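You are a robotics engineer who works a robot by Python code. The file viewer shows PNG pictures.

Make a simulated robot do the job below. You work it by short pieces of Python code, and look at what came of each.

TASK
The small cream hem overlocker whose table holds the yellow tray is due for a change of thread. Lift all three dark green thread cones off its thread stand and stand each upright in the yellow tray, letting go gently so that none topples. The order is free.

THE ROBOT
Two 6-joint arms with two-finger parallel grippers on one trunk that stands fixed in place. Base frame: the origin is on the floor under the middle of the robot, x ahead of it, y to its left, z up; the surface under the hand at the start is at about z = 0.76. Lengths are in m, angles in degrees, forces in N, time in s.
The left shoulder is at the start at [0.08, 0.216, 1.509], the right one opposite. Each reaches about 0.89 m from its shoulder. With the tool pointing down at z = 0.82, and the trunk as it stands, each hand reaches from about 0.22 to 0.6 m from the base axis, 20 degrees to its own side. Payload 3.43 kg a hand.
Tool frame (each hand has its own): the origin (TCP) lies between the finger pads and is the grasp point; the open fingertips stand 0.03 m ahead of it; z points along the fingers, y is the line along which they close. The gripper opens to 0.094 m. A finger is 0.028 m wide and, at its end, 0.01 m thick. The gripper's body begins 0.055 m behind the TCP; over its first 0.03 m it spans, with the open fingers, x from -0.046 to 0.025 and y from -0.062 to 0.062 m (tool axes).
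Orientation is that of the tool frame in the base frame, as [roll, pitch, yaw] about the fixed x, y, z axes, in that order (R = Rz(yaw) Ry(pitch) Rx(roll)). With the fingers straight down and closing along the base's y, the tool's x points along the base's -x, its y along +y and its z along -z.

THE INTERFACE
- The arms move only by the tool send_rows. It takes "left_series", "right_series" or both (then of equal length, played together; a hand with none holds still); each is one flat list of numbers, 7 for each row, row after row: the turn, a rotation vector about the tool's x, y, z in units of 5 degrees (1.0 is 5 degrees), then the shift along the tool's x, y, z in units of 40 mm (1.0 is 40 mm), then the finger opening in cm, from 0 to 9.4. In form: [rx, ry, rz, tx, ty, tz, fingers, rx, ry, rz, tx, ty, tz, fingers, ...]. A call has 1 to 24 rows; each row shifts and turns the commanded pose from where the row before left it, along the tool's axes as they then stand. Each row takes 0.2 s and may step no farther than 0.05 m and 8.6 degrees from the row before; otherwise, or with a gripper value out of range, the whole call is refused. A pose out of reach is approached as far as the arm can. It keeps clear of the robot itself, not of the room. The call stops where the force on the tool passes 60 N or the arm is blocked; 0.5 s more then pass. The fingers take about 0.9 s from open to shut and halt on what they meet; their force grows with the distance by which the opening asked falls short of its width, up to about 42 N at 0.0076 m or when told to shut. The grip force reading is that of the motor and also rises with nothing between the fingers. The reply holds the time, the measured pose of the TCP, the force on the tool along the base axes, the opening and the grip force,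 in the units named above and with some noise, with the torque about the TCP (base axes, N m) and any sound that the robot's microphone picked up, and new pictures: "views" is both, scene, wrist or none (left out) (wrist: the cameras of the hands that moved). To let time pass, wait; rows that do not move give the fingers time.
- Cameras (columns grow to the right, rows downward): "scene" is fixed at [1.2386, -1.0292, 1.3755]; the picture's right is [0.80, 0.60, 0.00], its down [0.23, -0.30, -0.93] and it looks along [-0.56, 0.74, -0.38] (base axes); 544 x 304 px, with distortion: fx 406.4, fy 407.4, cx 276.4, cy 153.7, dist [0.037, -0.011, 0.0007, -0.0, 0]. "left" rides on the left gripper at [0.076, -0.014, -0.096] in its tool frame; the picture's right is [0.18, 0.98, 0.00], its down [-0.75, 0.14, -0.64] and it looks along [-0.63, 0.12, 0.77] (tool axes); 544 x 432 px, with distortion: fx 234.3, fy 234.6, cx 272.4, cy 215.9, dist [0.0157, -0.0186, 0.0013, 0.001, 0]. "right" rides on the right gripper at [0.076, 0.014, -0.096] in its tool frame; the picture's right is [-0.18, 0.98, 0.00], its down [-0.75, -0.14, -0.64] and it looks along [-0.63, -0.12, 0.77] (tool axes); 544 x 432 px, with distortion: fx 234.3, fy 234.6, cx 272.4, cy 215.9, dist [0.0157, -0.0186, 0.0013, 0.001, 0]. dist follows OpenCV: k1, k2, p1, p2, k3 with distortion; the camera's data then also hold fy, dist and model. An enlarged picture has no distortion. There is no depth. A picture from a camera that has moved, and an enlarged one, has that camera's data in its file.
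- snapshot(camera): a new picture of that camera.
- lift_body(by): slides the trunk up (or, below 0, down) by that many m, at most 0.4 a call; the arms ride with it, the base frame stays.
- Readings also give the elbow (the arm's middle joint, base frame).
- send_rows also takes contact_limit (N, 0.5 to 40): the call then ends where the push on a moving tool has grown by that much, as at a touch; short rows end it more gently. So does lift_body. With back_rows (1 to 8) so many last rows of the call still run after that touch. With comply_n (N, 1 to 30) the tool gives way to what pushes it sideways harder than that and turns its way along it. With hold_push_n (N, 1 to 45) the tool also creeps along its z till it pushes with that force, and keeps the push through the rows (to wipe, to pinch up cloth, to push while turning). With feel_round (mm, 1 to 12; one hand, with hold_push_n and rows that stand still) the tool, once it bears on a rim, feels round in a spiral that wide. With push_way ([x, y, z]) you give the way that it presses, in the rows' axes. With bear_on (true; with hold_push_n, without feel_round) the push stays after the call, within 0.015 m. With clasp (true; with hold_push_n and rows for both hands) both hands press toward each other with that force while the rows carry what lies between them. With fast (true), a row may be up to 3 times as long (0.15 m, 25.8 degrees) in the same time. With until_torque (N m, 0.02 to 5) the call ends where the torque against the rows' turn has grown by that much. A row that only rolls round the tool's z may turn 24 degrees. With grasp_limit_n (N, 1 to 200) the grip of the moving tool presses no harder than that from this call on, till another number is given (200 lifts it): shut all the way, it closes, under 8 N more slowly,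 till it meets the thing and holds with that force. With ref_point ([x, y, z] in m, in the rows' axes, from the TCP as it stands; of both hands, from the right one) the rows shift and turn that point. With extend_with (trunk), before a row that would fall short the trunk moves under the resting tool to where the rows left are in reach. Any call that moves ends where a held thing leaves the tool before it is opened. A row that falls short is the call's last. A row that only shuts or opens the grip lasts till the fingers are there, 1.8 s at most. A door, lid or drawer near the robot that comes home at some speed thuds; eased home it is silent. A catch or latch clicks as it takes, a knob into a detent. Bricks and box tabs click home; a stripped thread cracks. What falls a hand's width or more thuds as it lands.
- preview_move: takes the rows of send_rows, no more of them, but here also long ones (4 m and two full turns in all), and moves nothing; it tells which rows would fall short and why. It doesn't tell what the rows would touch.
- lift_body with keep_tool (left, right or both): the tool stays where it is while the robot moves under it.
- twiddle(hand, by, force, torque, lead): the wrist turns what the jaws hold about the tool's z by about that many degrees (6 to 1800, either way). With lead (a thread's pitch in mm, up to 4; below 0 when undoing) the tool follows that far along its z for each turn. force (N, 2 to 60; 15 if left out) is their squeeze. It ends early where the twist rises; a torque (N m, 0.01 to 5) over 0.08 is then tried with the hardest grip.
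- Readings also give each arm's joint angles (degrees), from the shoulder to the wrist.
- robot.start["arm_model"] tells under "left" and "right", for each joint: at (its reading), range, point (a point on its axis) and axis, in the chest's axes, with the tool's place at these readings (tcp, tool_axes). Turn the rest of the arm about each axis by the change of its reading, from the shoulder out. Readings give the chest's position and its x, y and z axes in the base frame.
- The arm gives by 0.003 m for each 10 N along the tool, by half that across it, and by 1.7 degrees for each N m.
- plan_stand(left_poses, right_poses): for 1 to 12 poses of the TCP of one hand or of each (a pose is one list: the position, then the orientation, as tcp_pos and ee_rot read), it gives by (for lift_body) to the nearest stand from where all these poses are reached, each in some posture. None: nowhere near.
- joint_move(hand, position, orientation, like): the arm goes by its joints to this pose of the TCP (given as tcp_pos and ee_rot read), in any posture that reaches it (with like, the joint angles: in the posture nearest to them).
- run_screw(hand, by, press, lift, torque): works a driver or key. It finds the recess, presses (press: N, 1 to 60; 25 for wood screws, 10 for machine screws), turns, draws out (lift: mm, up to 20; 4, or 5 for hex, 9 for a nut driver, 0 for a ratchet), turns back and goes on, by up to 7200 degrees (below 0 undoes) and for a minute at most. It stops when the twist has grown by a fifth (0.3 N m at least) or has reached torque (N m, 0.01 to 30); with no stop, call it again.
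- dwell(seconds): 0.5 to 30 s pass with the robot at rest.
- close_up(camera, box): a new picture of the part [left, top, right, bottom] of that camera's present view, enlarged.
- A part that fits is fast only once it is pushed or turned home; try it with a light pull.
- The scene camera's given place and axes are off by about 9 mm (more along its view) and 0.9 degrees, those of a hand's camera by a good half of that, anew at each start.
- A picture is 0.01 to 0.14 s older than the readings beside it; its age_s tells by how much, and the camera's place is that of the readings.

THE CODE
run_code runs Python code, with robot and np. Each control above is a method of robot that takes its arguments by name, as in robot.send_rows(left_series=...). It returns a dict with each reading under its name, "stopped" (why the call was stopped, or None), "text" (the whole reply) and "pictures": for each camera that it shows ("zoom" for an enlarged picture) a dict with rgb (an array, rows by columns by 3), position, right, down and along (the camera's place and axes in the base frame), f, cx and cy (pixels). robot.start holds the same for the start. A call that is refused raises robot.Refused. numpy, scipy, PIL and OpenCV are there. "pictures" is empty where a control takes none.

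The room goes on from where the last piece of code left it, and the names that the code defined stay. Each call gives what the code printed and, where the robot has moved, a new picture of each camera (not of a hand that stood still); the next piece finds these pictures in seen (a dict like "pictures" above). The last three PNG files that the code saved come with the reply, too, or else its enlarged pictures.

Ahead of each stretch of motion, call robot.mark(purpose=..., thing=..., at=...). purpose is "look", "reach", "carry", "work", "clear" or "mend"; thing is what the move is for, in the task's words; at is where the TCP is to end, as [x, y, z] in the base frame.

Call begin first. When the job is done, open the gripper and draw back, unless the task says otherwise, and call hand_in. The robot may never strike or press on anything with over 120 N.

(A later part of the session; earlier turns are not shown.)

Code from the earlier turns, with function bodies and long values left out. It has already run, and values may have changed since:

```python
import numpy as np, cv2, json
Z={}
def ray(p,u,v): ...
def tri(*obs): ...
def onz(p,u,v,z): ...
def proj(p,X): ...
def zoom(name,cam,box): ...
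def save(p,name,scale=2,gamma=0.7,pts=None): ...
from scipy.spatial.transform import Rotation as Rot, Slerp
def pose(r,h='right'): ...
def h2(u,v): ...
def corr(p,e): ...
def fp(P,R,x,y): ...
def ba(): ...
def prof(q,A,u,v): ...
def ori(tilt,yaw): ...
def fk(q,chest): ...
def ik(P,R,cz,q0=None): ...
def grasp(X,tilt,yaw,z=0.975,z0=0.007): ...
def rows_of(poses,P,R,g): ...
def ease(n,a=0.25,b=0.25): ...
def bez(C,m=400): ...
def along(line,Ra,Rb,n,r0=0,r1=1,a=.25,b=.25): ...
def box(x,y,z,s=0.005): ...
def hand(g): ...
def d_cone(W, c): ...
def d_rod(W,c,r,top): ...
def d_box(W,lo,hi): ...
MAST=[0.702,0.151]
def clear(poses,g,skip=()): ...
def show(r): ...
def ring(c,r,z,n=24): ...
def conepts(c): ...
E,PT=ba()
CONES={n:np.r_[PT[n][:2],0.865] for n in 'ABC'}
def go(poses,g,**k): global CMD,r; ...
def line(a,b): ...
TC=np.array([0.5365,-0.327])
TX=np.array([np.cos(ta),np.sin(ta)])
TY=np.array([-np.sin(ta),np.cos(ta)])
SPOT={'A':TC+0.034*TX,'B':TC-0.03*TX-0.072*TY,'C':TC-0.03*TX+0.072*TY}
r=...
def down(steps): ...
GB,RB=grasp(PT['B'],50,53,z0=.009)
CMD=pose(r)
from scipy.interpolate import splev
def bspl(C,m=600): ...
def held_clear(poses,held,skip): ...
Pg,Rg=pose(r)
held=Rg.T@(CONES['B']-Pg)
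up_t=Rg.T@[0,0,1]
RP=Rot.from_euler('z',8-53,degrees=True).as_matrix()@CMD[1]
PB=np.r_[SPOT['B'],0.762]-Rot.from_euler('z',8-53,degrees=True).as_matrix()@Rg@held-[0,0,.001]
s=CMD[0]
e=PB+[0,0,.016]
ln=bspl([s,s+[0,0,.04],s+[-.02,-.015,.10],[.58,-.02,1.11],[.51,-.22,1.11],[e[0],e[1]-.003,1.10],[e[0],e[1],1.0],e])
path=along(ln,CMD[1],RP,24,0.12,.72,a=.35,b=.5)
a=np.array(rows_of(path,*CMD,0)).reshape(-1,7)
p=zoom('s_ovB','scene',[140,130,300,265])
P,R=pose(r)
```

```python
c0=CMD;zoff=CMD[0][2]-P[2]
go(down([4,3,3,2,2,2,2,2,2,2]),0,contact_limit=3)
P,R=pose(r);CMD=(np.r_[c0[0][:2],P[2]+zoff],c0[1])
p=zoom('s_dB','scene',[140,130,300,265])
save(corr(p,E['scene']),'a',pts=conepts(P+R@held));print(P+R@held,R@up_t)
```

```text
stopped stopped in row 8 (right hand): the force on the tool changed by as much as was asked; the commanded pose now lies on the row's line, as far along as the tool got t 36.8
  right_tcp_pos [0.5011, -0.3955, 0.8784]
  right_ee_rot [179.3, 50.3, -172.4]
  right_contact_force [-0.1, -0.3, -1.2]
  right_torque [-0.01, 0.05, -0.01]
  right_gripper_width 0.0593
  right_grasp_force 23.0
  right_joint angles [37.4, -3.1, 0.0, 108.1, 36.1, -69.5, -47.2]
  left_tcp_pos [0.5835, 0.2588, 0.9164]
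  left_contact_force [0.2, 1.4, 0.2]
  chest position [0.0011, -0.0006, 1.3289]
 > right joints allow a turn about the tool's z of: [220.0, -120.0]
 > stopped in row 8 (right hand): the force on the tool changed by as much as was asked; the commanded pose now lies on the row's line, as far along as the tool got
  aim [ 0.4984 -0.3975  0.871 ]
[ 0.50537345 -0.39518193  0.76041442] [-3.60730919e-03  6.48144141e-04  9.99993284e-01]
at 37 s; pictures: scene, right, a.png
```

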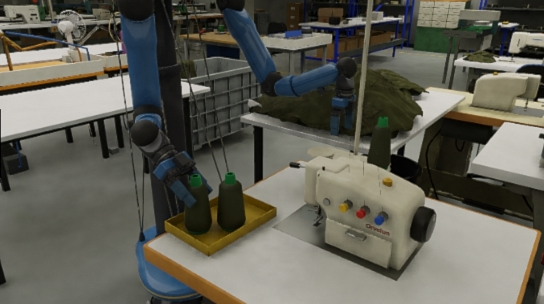

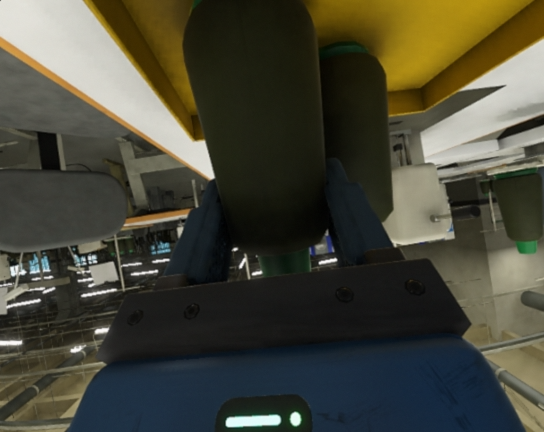

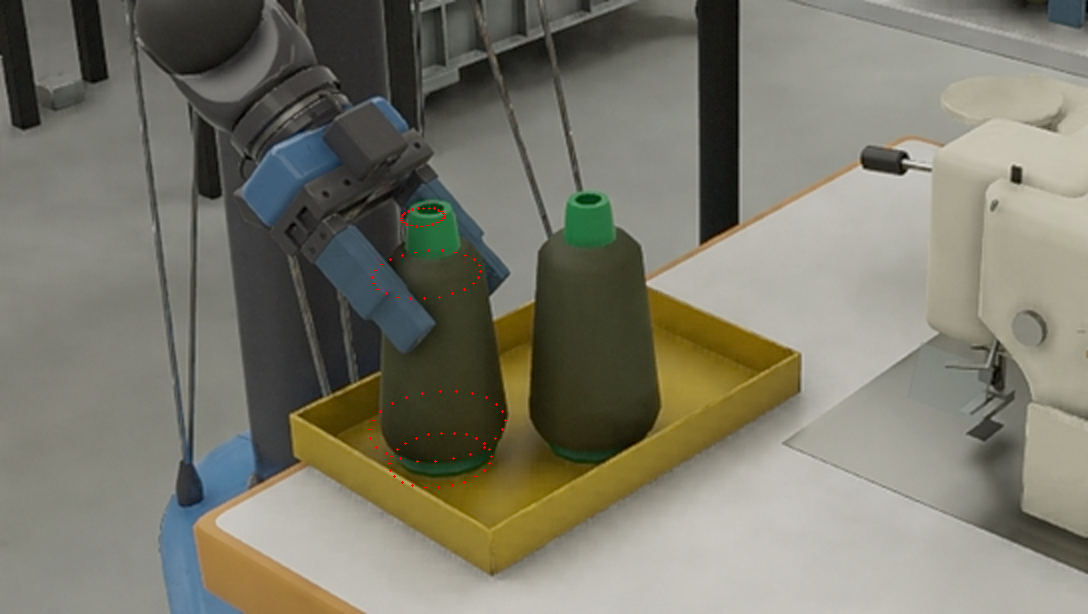

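```python
CONES['B']=P+R@held+[0.002,0.002,.003]
CMD=pose(r)
GC,RC=grasp(PT['C'],50,27,z0=.008);preC=GC-0.085*RC[:,2]
back=CMD[0]-0.07*CMD[1][:,2]+[0,0,.02]
p1=along(line(CMD[0],back),CMD[1],CMD[1],5,a=.5,b=.2)
p2=along(bez([back,back+[-0.015,0.03,0.07],[0.55,-0.04,1.10],preC-0.05*RC[:,2],preC]),CMD[1],RC,18,0.1,.9,a=.2,b=.35)
g2=np.r_[[7.8]*4,[8.4,9.0],[9.4]*12]
print(clear(p1,7.8),clear(p2,g2),clear([(GC,RC)],9.4),sep='\n')
t=robot.preview_move(right_series=rows_of(p1+p2+[(GC,RC)],*CMD,8.6))['text'];print(t)
a=np.array(rows_of(p2,*p1[-1],0)).reshape(-1,7);assert np.linalg.norm(a[:,3:6],axis=1).max()<1.24
assert min(clear(p2,g2).values())>0.02 and 'every row' in t
robot.mark(purpose='clear',thing='middle dark green thread cone',at=back.round(3).tolist())
go([CMD]*3+p1,[6.4,7.0,7.8]+[7.8]*5)
if not r['stopped']:
    robot.mark(purpose='reach',thing='far dark green thread cone',at=GC.round(3).tolist())
    go(p2,g2)
p=zoom('r_preC','right',[140,0,420,240]);save(corr(p,E['right']),'a',pts=conepts(CONES['C']))
p=zoom('s_x','scene',[150,70,420,260]);save(p,'b')
```

```text
{'A': 0.019, 'B': 0.004, 'C': 0.475, 'pinA': 0.433, 'pinB': 0.461, 'pinC': 0.509, 'mast': 0.517, 'machine': 0.173, 'lever': 0.207}
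{'A': 0.083, 'B': 0.036, 'C': 0.045, 'pinA': 0.152, 'pinB': 0.142, 'pinC': 0.156, 'mast': 0.035, 'machine': 0.075, 'lever': 0.106}
{'A': 0.322, 'B': 0.396, 'C': 0.013, 'pinA': 0.107, 'pinB': 0.098, 'pinC': 0.095, 'mast': 0.035, 'machine': 0.057, 'lever': 0.151}
every row is in reach
stopped None t 39.6
  right_tcp_pos [0.4439, -0.4036, 0.943]
  right_ee_rot [179.2, 50.2, -172.5]
  right_contact_force [-0.4, -0.6, -0.4]
  right_torque [-0.02, -0.03, 0.02]
  right_gripper_width 0.0781
  right_grasp_force 0.0
  right_joint angles [45.3, -6.2, 0.0, 123.2, 38.6, -83.5, -45.8]
  left_tcp_pos [0.5835, 0.2588, 0.9164]
  left_contact_force [0.1, 0.6, -0.1]
  chest position [0.0011, -0.0005, 1.3289]
 > right joints allow a turn about the tool's z of: [210.0, -120.0]
  aim [ 0.4478 -0.4035  0.9431]
stopped None t 43.6
  right_tcp_pos [0.7432, 0.0524, 1.0328]
  right_ee_rot [-179.8, 49.8, -152.9]
  right_contact_force [-0.8, 0.2, -0.9]
  right_torque [-0.02, -0.02, 0.04]
  right_gripper_width 0.094
  right_grasp_force 0.2
  right_joint angles [-20.7, 38.6, 0.0, 75.6, 5.2, -64.6, -6.4]
  left_tcp_pos [0.5835, 0.2589, 0.9164]
  left_contact_force [-0.2, -0.8, -0.7]
  chest position [0.0012, -0.0005, 1.3289]
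 > right joints allow a turn about the tool's z of: [170.0, -160.0]
  aim [0.7433 0.0526 1.0348]
at 44 s; pictures: scene, right, a.png, b.png
```

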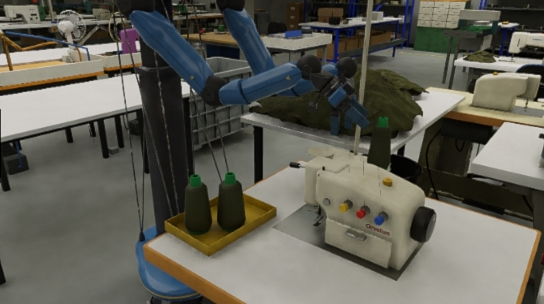

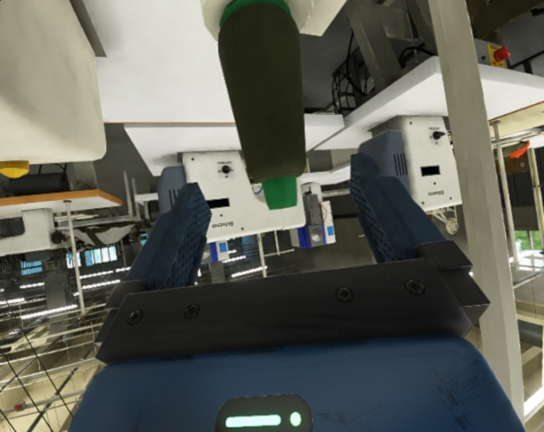

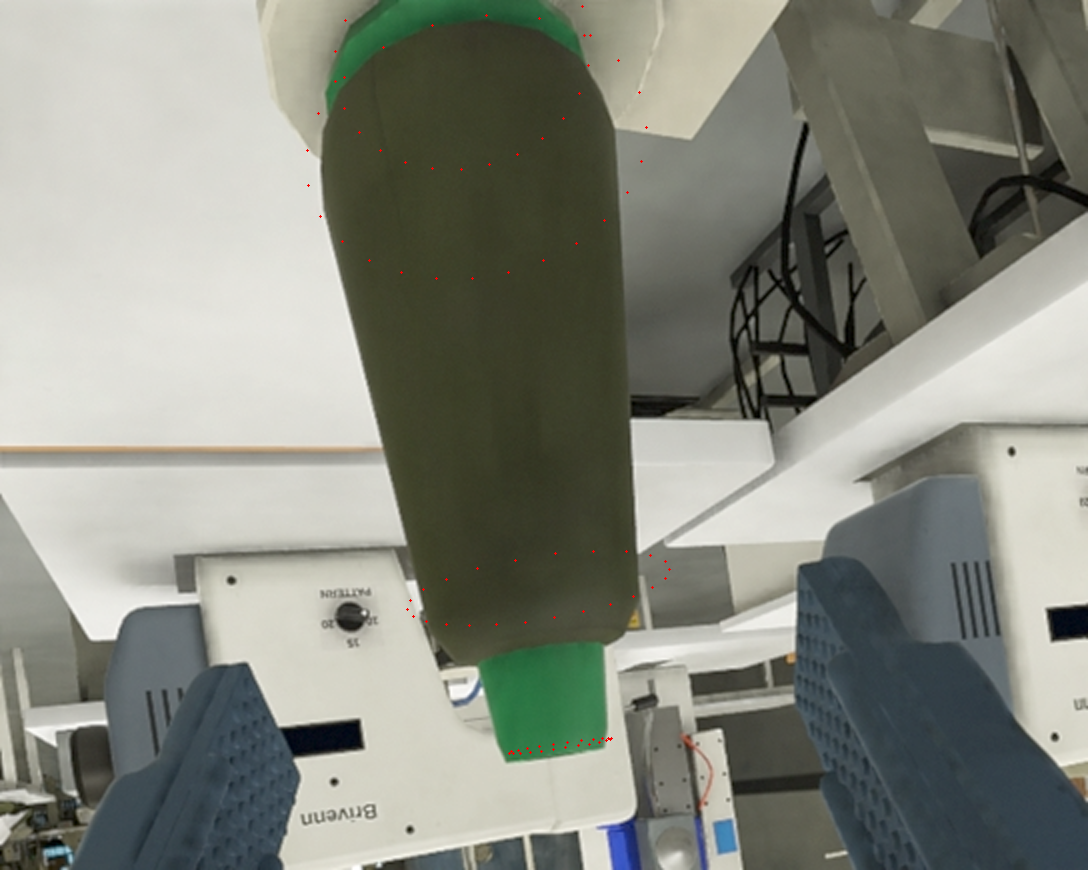

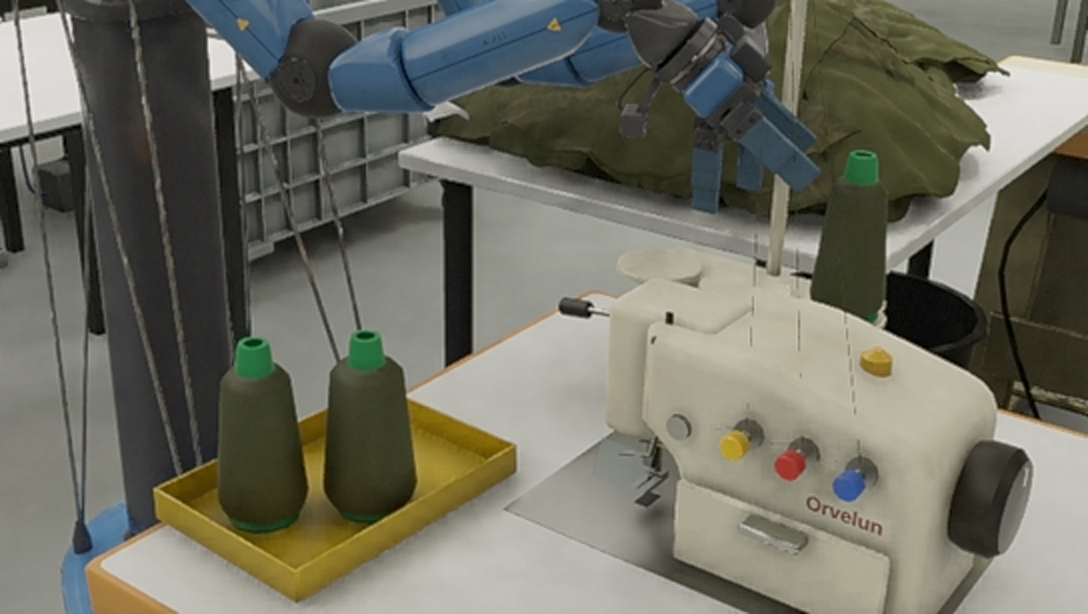

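```python
CONES['C']=CONES['C']-0.001*RC[:,1]
GC,RC=grasp(CONES['C'],50,27,z0=.008)
path=along(line(CMD[0],GC),CMD[1],RC,7,a=.2,b=.5)
go(path,[9.0,8.6,8.2,7.8,7.8,7.8,7.8])
P,R=pose(r);ct=R.T@(np.r_[CONES['C'][:2],.975]-P);print('cone in tool',ct)
if not r['stopped'] and np.linalg.norm(r['right_contact_force'])<4 and abs(ct[1])<.004:
    go([CMD],0)
save(corr(zoom('s_gC','scene',[300,80,430,180]),E['scene']),'b',pts=conepts(CONES['C']))
Pg,Rg=pose(r);held=Rg.T@(CONES['C']-Pg);up_t=Rg.T@[0,0,1]
for yw in (5,0,-5,-10,-15):
    Q=Rot.from_euler('z',yw-27,degrees=True).as_matrix()
    print(yw,clear([(np.r_[SPOT['C'],0.761]-Q@Rg@held,Q@CMD[1])],7.2,'C'))
```

```text
stopped None t 45.4
  right_tcp_pos [0.8023, 0.0808, 0.9765]
  right_ee_rot [-179.8, 49.7, -152.9]
  right_contact_force [0.4, -0.1, 0.0]
  right_torque [0.0, -0.01, 0.0]
  right_gripper_width 0.0781
  right_grasp_force 0.0
  right_joint angles [-21.2, 51.2, 0.0, 41.7, 6.3, -43.4, -8.4]
  left_tcp_pos [0.5835, 0.259, 0.9163]
  left_contact_force [-0.1, -0.5, 0.0]
  chest position [0.0011, -0.0003, 1.3289]
 > right joints allow a turn about the tool's z of: [180.0, -160.0]
  aim [0.8017 0.0813 0.9801]
cone in tool [-0.00264329  0.00070549  0.00543357]
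stopped None t 46.7
  right_tcp_pos [0.8039, 0.0806, 0.9752]
  right_ee_rot [180.0, 49.6, -153.1]
  right_contact_force [-0.5, 0.1, -0.2]
  right_torque [0.0, 0.03, 0.0]
  right_gripper_width 0.0566
  right_grasp_force 23.3
  right_joint angles [-21.1, 51.4, 0.0, 41.5, 6.4, -43.6, -8.4]
  left_tcp_pos [0.5837, 0.2589, 0.9163]
  left_contact_force [-0.6, -0.5, 0.4]
  chest position [0.0013, -0.0004, 1.3289]
 > right joints allow a turn about the tool's z of: [180.0, -160.0]
  aim [0.8017 0.0813 0.9801]
5 {'A': 0.007, 'B': 0.053, 'pinA': 0.297, 'pinB': 0.334, 'pinC': 0.394, 'mast': 0.386, 'machine': 0.125, 'lever': 0.111}
0 {'A': 0.008, 'B': 0.055, 'pinA': 0.298, 'pinB': 0.334, 'pinC': 0.393, 'mast': 0.386, 'machine': 0.122, 'lever': 0.108}
-5 {'A': 0.01, 'B': 0.056, 'pinA': 0.299, 'pinB': 0.334, 'pinC': 0.392, 'mast': 0.387, 'machine': 0.118, 'lever': 0.105}
-10 {'A': 0.013, 'B': 0.056, 'pinA': 0.299, 'pinB': 0.335, 'pinC': 0.392, 'mast': 0.388, 'machine': 0.114, 'lever': 0.104}
-15 {'A': 0.016, 'B': 0.055, 'pinA': 0.295, 'pinB': 0.336, 'pinC': 0.393, 'mast': 0.386, 'machine': 0.111, 'lever': 0.102}
at 47 s; pictures: scene, right, b.png
```

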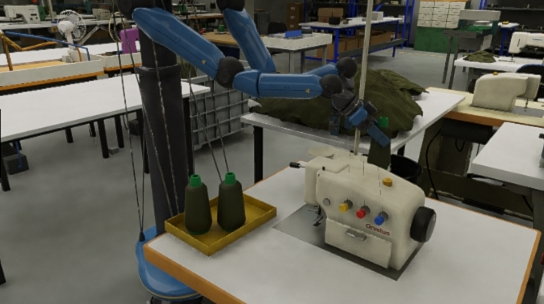

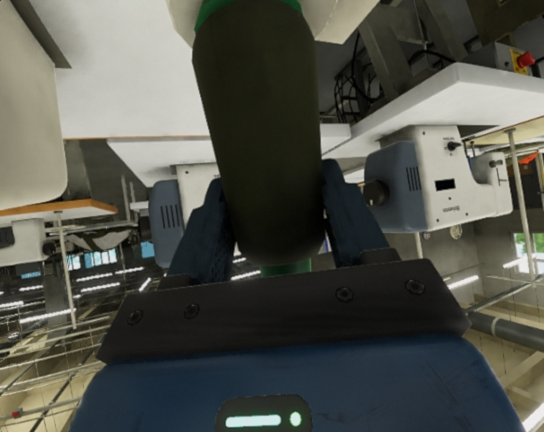

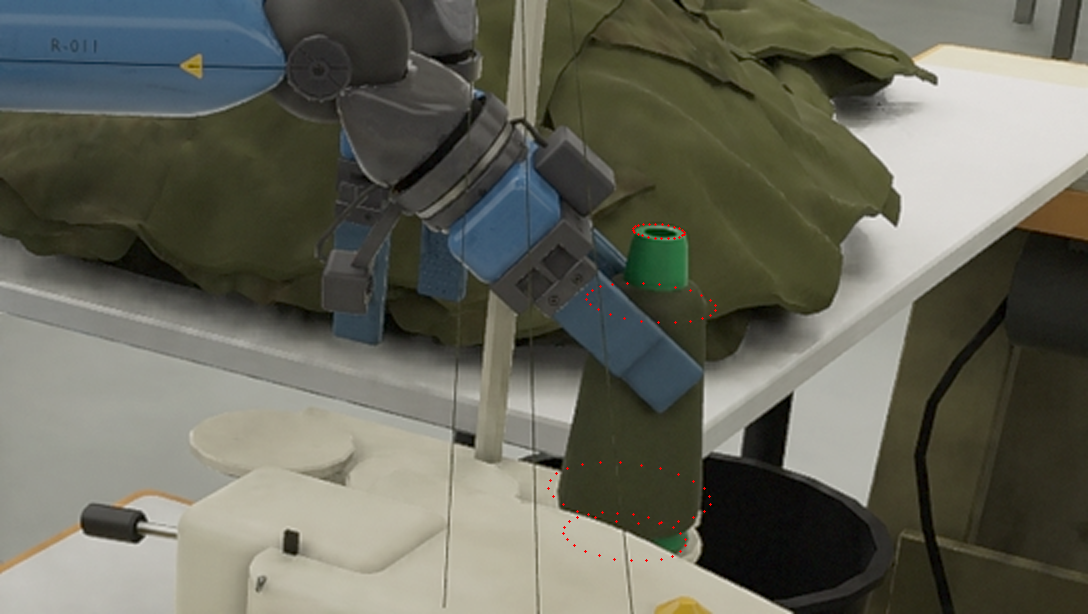

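```python
SPOT['C']=TC-0.033*TX+0.076*TY
Q=Rot.from_euler('z',-10-27,degrees=True).as_matrix();RP=Q@CMD[1]
PC=np.r_[SPOT['C'],0.762]-Q@Rg@held
s=CMD[0];e=PC+[0,0,.02]
ln=bspl([s,s+[0,0,.04],s+[-.025,-.012,.10],[.66,.015,1.11],[.55,-.08,1.10],[e[0]+.005,e[1]+.02,1.06],[e[0],e[1],.97],e])
path=along(ln,CMD[1],RP,23,0.25,.8,a=.35,b=.5)
a=np.array(rows_of(path,*CMD,0)).reshape(-1,7);print((np.linalg.norm(a[:,3:6],axis=1)*40).round(0),np.linalg.norm(a[:,:3],axis=1).max()*5)
c1,c2=clear(path,5.7,'C'),held_clear(path,held,'C');t=robot.preview_move(right_series=a.ravel().tolist())['text']
print(c1,c2,clear([(PC,RP)],7.4,'C'),t,sep='\n');print(np.array([p for p,_ in path[-8:]]).round(3))
assert min(c1.values())>.017 and min(c2.values())>.017 and c2['machine']>.025 and 'every row' in t
robot.mark(purpose='carry',thing='far dark green thread cone',at=PC.round(3).tolist())
go(path,0)
p=zoom('s_ovC','scene',[140,120,300,265]);P,R=pose(r)
save(corr(p,E['scene']),'a',pts=conepts(P+R@held));print(P+R@held,R@up_t)
```

```text
[ 4. 12. 20. 27. 32. 37. 40. 42. 42. 42. 42. 42. 42. 41. 39. 36. 33. 29.
 24. 19. 14.  9.  3.] 5.2629303774014
{'A': 0.022, 'B': 0.07, 'pinA': 0.111, 'pinB': 0.101, 'pinC': 0.092, 'mast': 0.036, 'machine': 0.058, 'lever': 0.104}
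{'A': 0.021, 'B': 0.066, 'mast': 0.056, 'machine': 0.051, 'lever': 0.079}
{'A': 0.017, 'B': 0.059, 'pinA': 0.295, 'pinB': 0.332, 'pinC': 0.39, 'mast': 0.385, 'machine': 0.117, 'lever': 0.103}
every row is in reach
[[ 0.509 -0.229  1.02 ]
 [ 0.506 -0.24   0.989]
 [ 0.504 -0.246  0.961]
 [ 0.504 -0.249  0.937]
 [ 0.503 -0.25   0.918]
 [ 0.503 -0.25   0.904]
 [ 0.503 -0.25   0.895]
 [ 0.503 -0.25   0.892]]
stopped None t 51.6
  right_tcp_pos [0.5046, -0.2501, 0.8925]
  right_ee_rot [-179.5, 49.8, 170.5]
  right_contact_force [-0.4, 0.0, -1.0]
  right_torque [0.02, 0.0, -0.04]
  right_gripper_width 0.0566
  right_grasp_force 23.4
  right_joint angles [1.2, -12.9, 0.0, 120.1, -8.0, -57.9, 9.7]
  left_tcp_pos [0.5835, 0.2588, 0.9164]
  left_contact_force [0.0, 0.0, 0.0]
  chest position [0.0011, -0.0006, 1.3289]
 > right joints allow a turn about the tool's z of: [160.0, -180.0]
  aim [ 0.5033 -0.25    0.8922]
[ 0.50960031 -0.24996762  0.78230921] [-0.00249071  0.00615129  0.99997798]
at 52 s; pictures: scene, right, a.png
```

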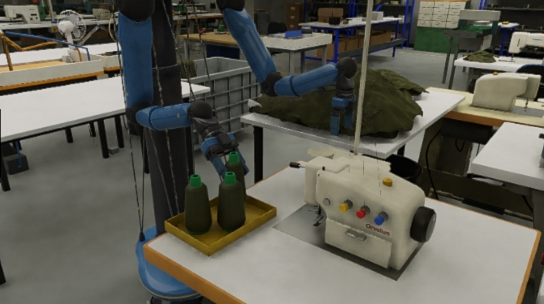

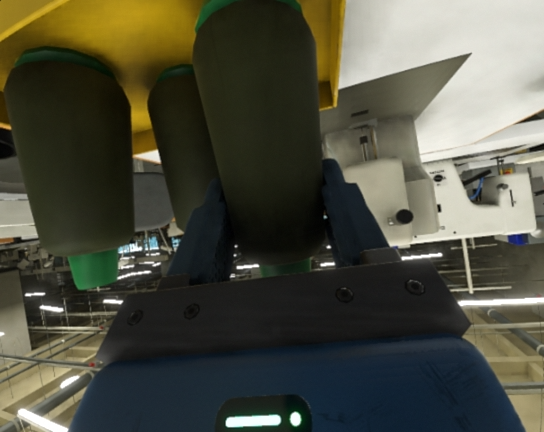

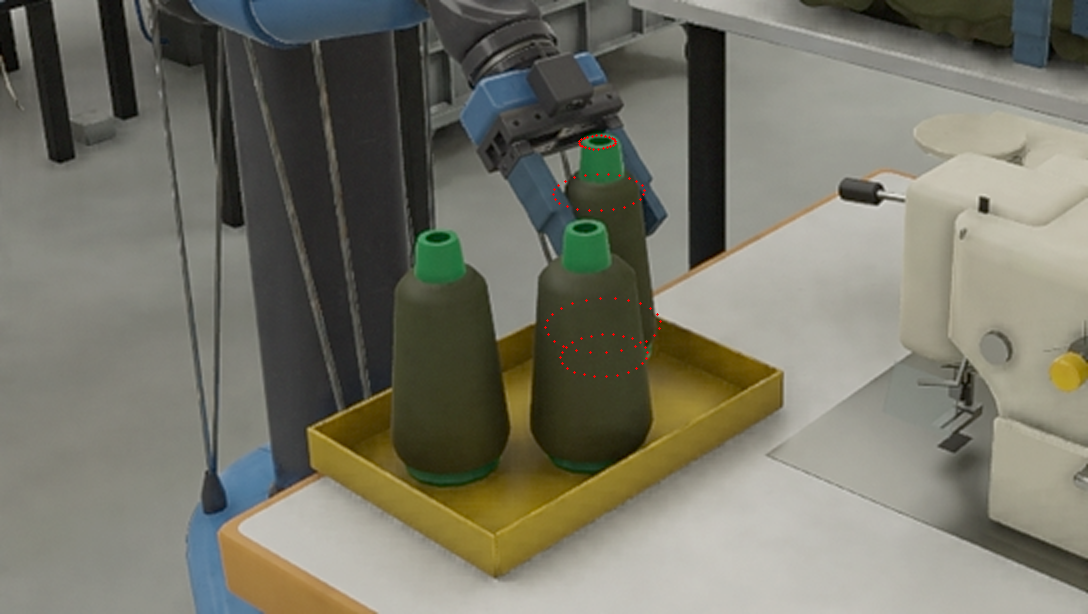

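```python
go(down([4,4,4,3,3,2,2,2,2,2,2]),0,contact_limit=3)
P,R=pose(r)
p=zoom('s_dC','scene',[140,130,300,265])
save(corr(p,E['scene']),'a',pts=conepts(P+R@held));print(P+R@held,R@up_t)
```

```text
stopped stopped in row 7 (right hand): the force on the tool changed by as much as was asked; the commanded pose now lies on the row's line, as far along as the tool got t 53.5
  right_tcp_pos [0.5026, -0.25, 0.8729]
  right_ee_rot [-179.5, 49.8, 170.4]
  right_contact_force [-0.6, -0.8, 0.3]
  right_torque [0.05, 0.0, 0.0]
  right_gripper_width 0.0566
  right_grasp_force 23.5
  right_joint angles [1.5, -13.5, 0.0, 117.2, -8.1, -54.4, 10.0]
  left_tcp_pos [0.5833, 0.2589, 0.9164]
  left_contact_force [0.4, -0.5, 0.2]
  chest position [0.0009, -0.0005, 1.3289]
 > right joints allow a turn about the tool's z of: [160.0, -180.0]
 > stopped in row 7 (right hand): the force on the tool changed by as much as was asked; the commanded pose now lies on the row's line, as far along as the tool got
  aim [ 0.5033 -0.25    0.8622]
[ 0.50760054 -0.24987635  0.76270921] [-0.00247997  0.00615563  0.99997798]
at 53 s; pictures: scene, right, a.png
```

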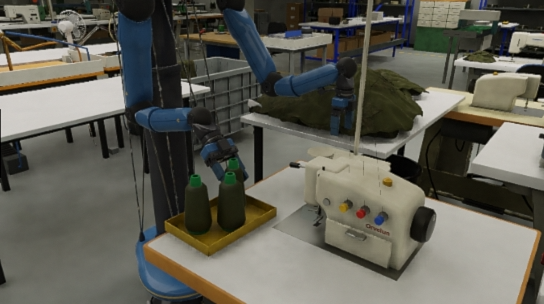

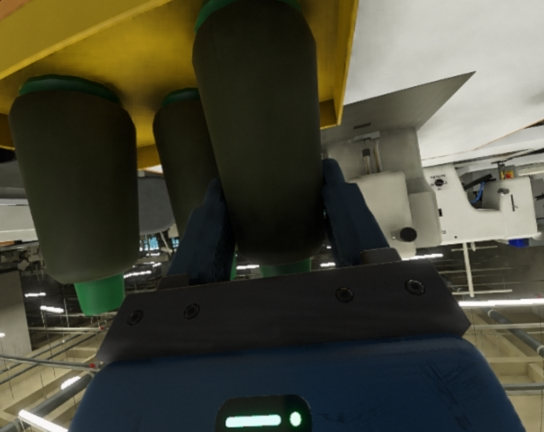

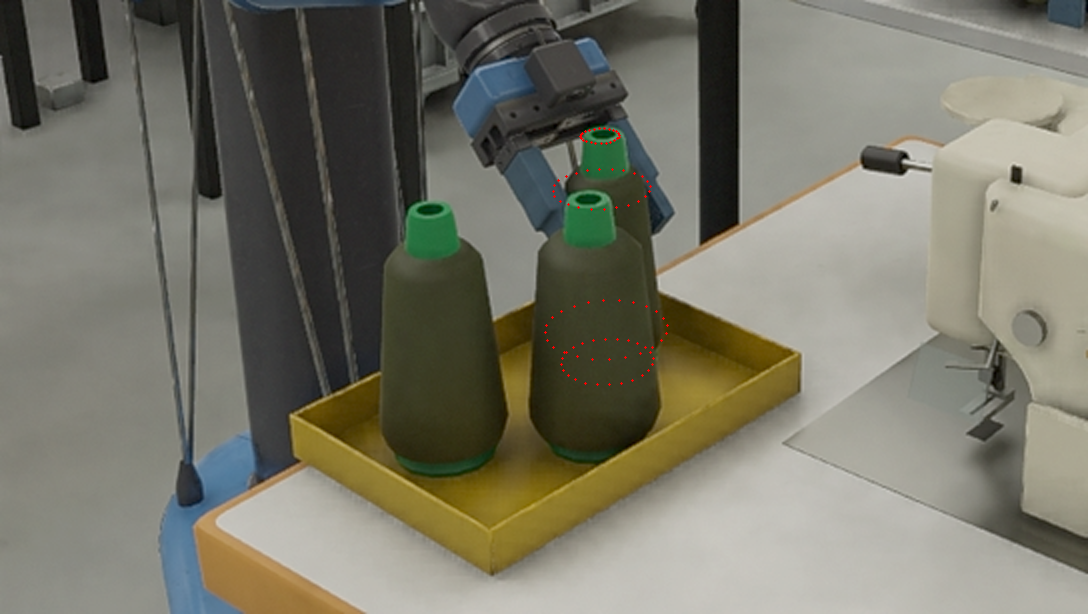

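```python
CONES['C']=P+R@held;CMD=pose(r)
s=CMD[0];zt=CMD[1][:,2];end=s-0.095*zt+[0,0,.09]
p1=along(bez([s,s-0.075*zt+[0,0,.01],end]),CMD[1],CMD[1],9,a=.4,b=.4)
g1=[7.6]*4+[8.2,9.0,9.4,9.4,9.4]
t=robot.preview_move(right_series=rows_of(p1,*CMD,g1))['text'];print(end,clear(p1,g1),t)
assert 'every row' in t
robot.mark(purpose='clear',thing='far dark green thread cone',at=end.round(3).tolist())
go([CMD]*3+p1,[6.1,6.8,7.6]+g1)
save(zoom('s_end','scene',[140,130,300,265]),'a')
save(zoom('s_end2','scene',[270,100,470,290]),'b')
print(onz(corr(Z['s_end'],E['scene']),*h2(492,531),0.7926))
```

```text
[ 0.43119649 -0.23708221  1.02421615] {'A': 0.022, 'B': 0.059, 'C': 0.003, 'pinA': 0.295, 'pinB': 0.333, 'pinC': 0.392, 'mast': 0.385, 'machine': 0.122, 'lever': 0.106} right hand would fall short: row 8, 9 (row 8: joint 3 at its end (1 is at the shoulder); short by 0.005 m and 0.0 degrees; the last pose is in reach with the trunk moved by 0.05 m; with extend_with the robot looks for a place from which the rows are in reach)
Traceback (most recent call last):
  File "code25", line 6, in <module>
    assert 'every row' in t
           ^^^^^^^^^^^^^^^^
AssertionError
at 53 s; pictures: scene
```

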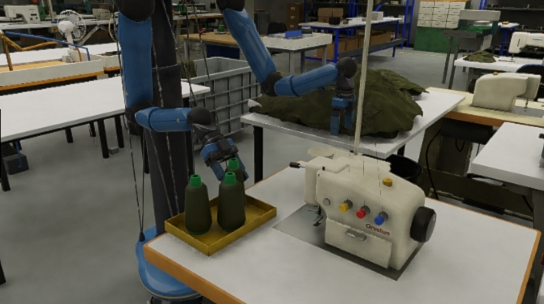

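```python
end=s-0.055*zt+[0,0,.12]
p1=along(bez([s,s-0.055*zt+[0,0,.01],end]),CMD[1],CMD[1],9,a=.4,b=.4)
t=robot.preview_move(right_series=rows_of(p1,*CMD,g1))['text'];print(end,clear(p1,g1),t)
assert 'every row' in t
robot.mark(purpose='clear',thing='far dark green thread cone',at=end.round(3).tolist())
go([CMD]*3+p1,[6.1,6.8,7.6]+g1)
save(zoom('s_end','scene',[140,130,300,265]),'a')
save(zoom('s_end2','scene',[270,100,470,290]),'b')
```

```text
[ 0.46126113 -0.24252128  1.02839882] {'A': 0.021, 'B': 0.059, 'C': 0.003, 'pinA': 0.295, 'pinB': 0.332, 'pinC': 0.392, 'mast': 0.385, 'machine': 0.121, 'lever': 0.106} every row is in reach
stopped None t 57.6
  right_tcp_pos [0.4629, -0.2429, 1.0277]
  right_ee_rot [-179.7, 49.8, 170.3]
  right_contact_force [0.0, -0.1, -0.1]
  right_torque [-0.04, 0.01, -0.02]
  right_gripper_width 0.0937
  right_grasp_force 0.1
  right_joint angles [0.2, -9.6, 0.0, 144.1, -7.6, -85.1, 6.8]
  left_tcp_pos [0.5834, 0.2589, 0.9165]
  left_contact_force [0.0, 0.2, -0.2]
  chest position [0.0009, -0.0005, 1.3289]
 > right joints allow a turn about the tool's z of: [160.0, -180.0]
  aim [ 0.4613 -0.2425  1.0284]
at 58 s; pictures: scene, right, a.png, b.png
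```

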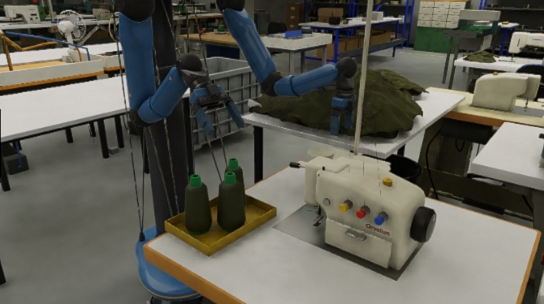

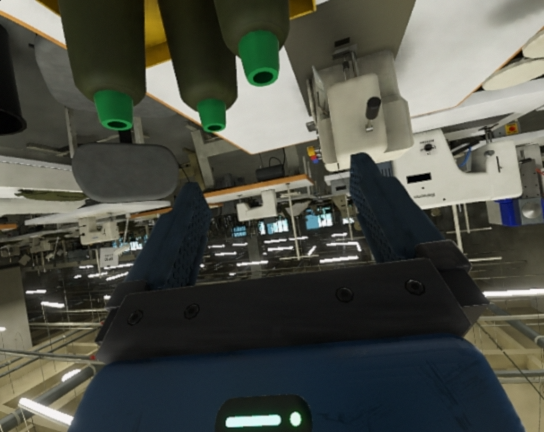

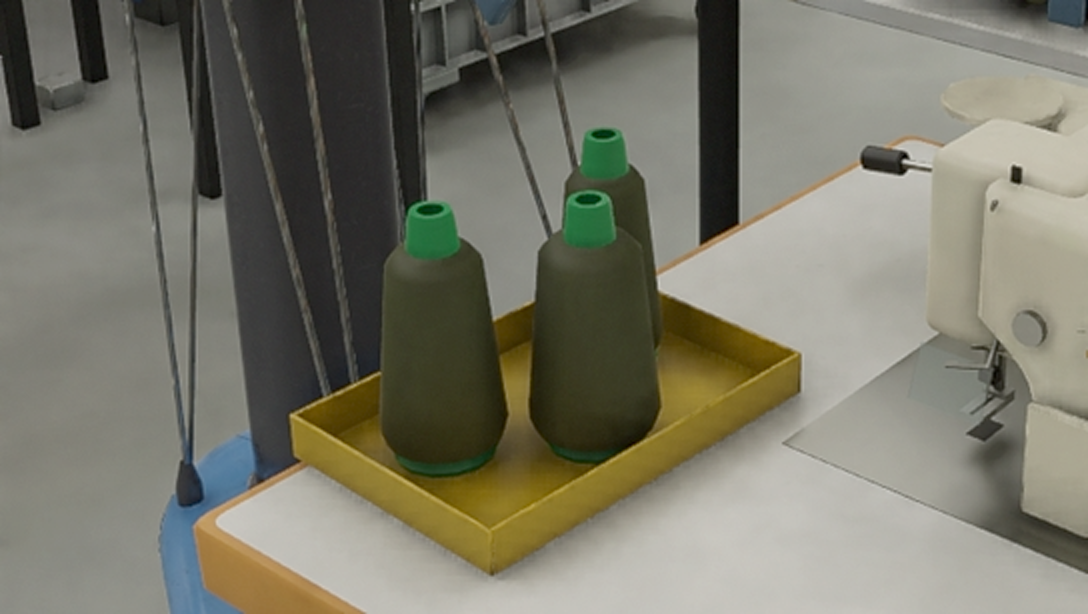

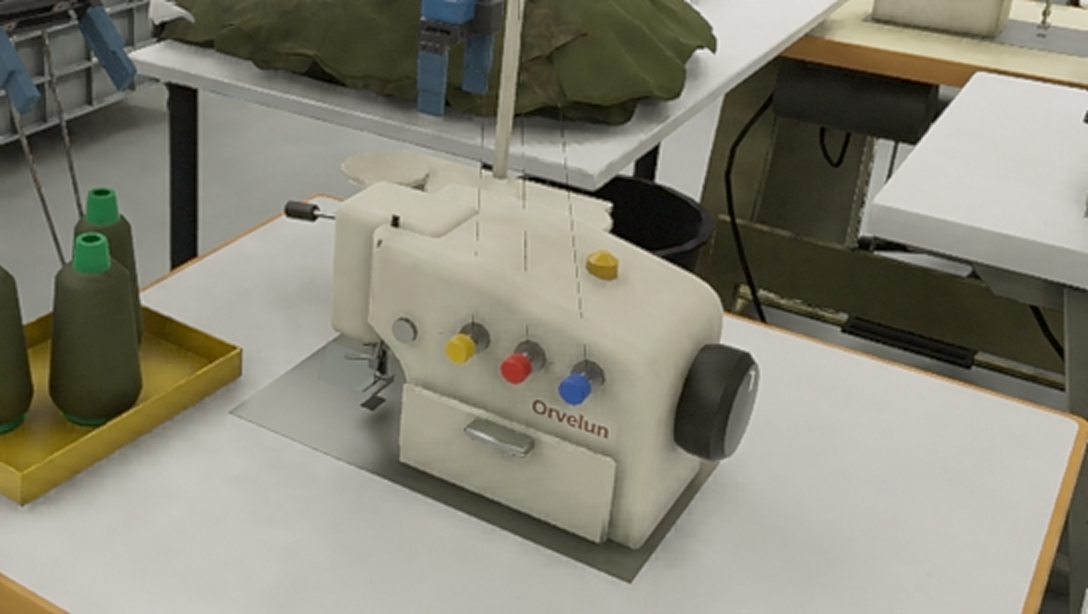

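Request:
hand_in()

```text
Handed in.
```

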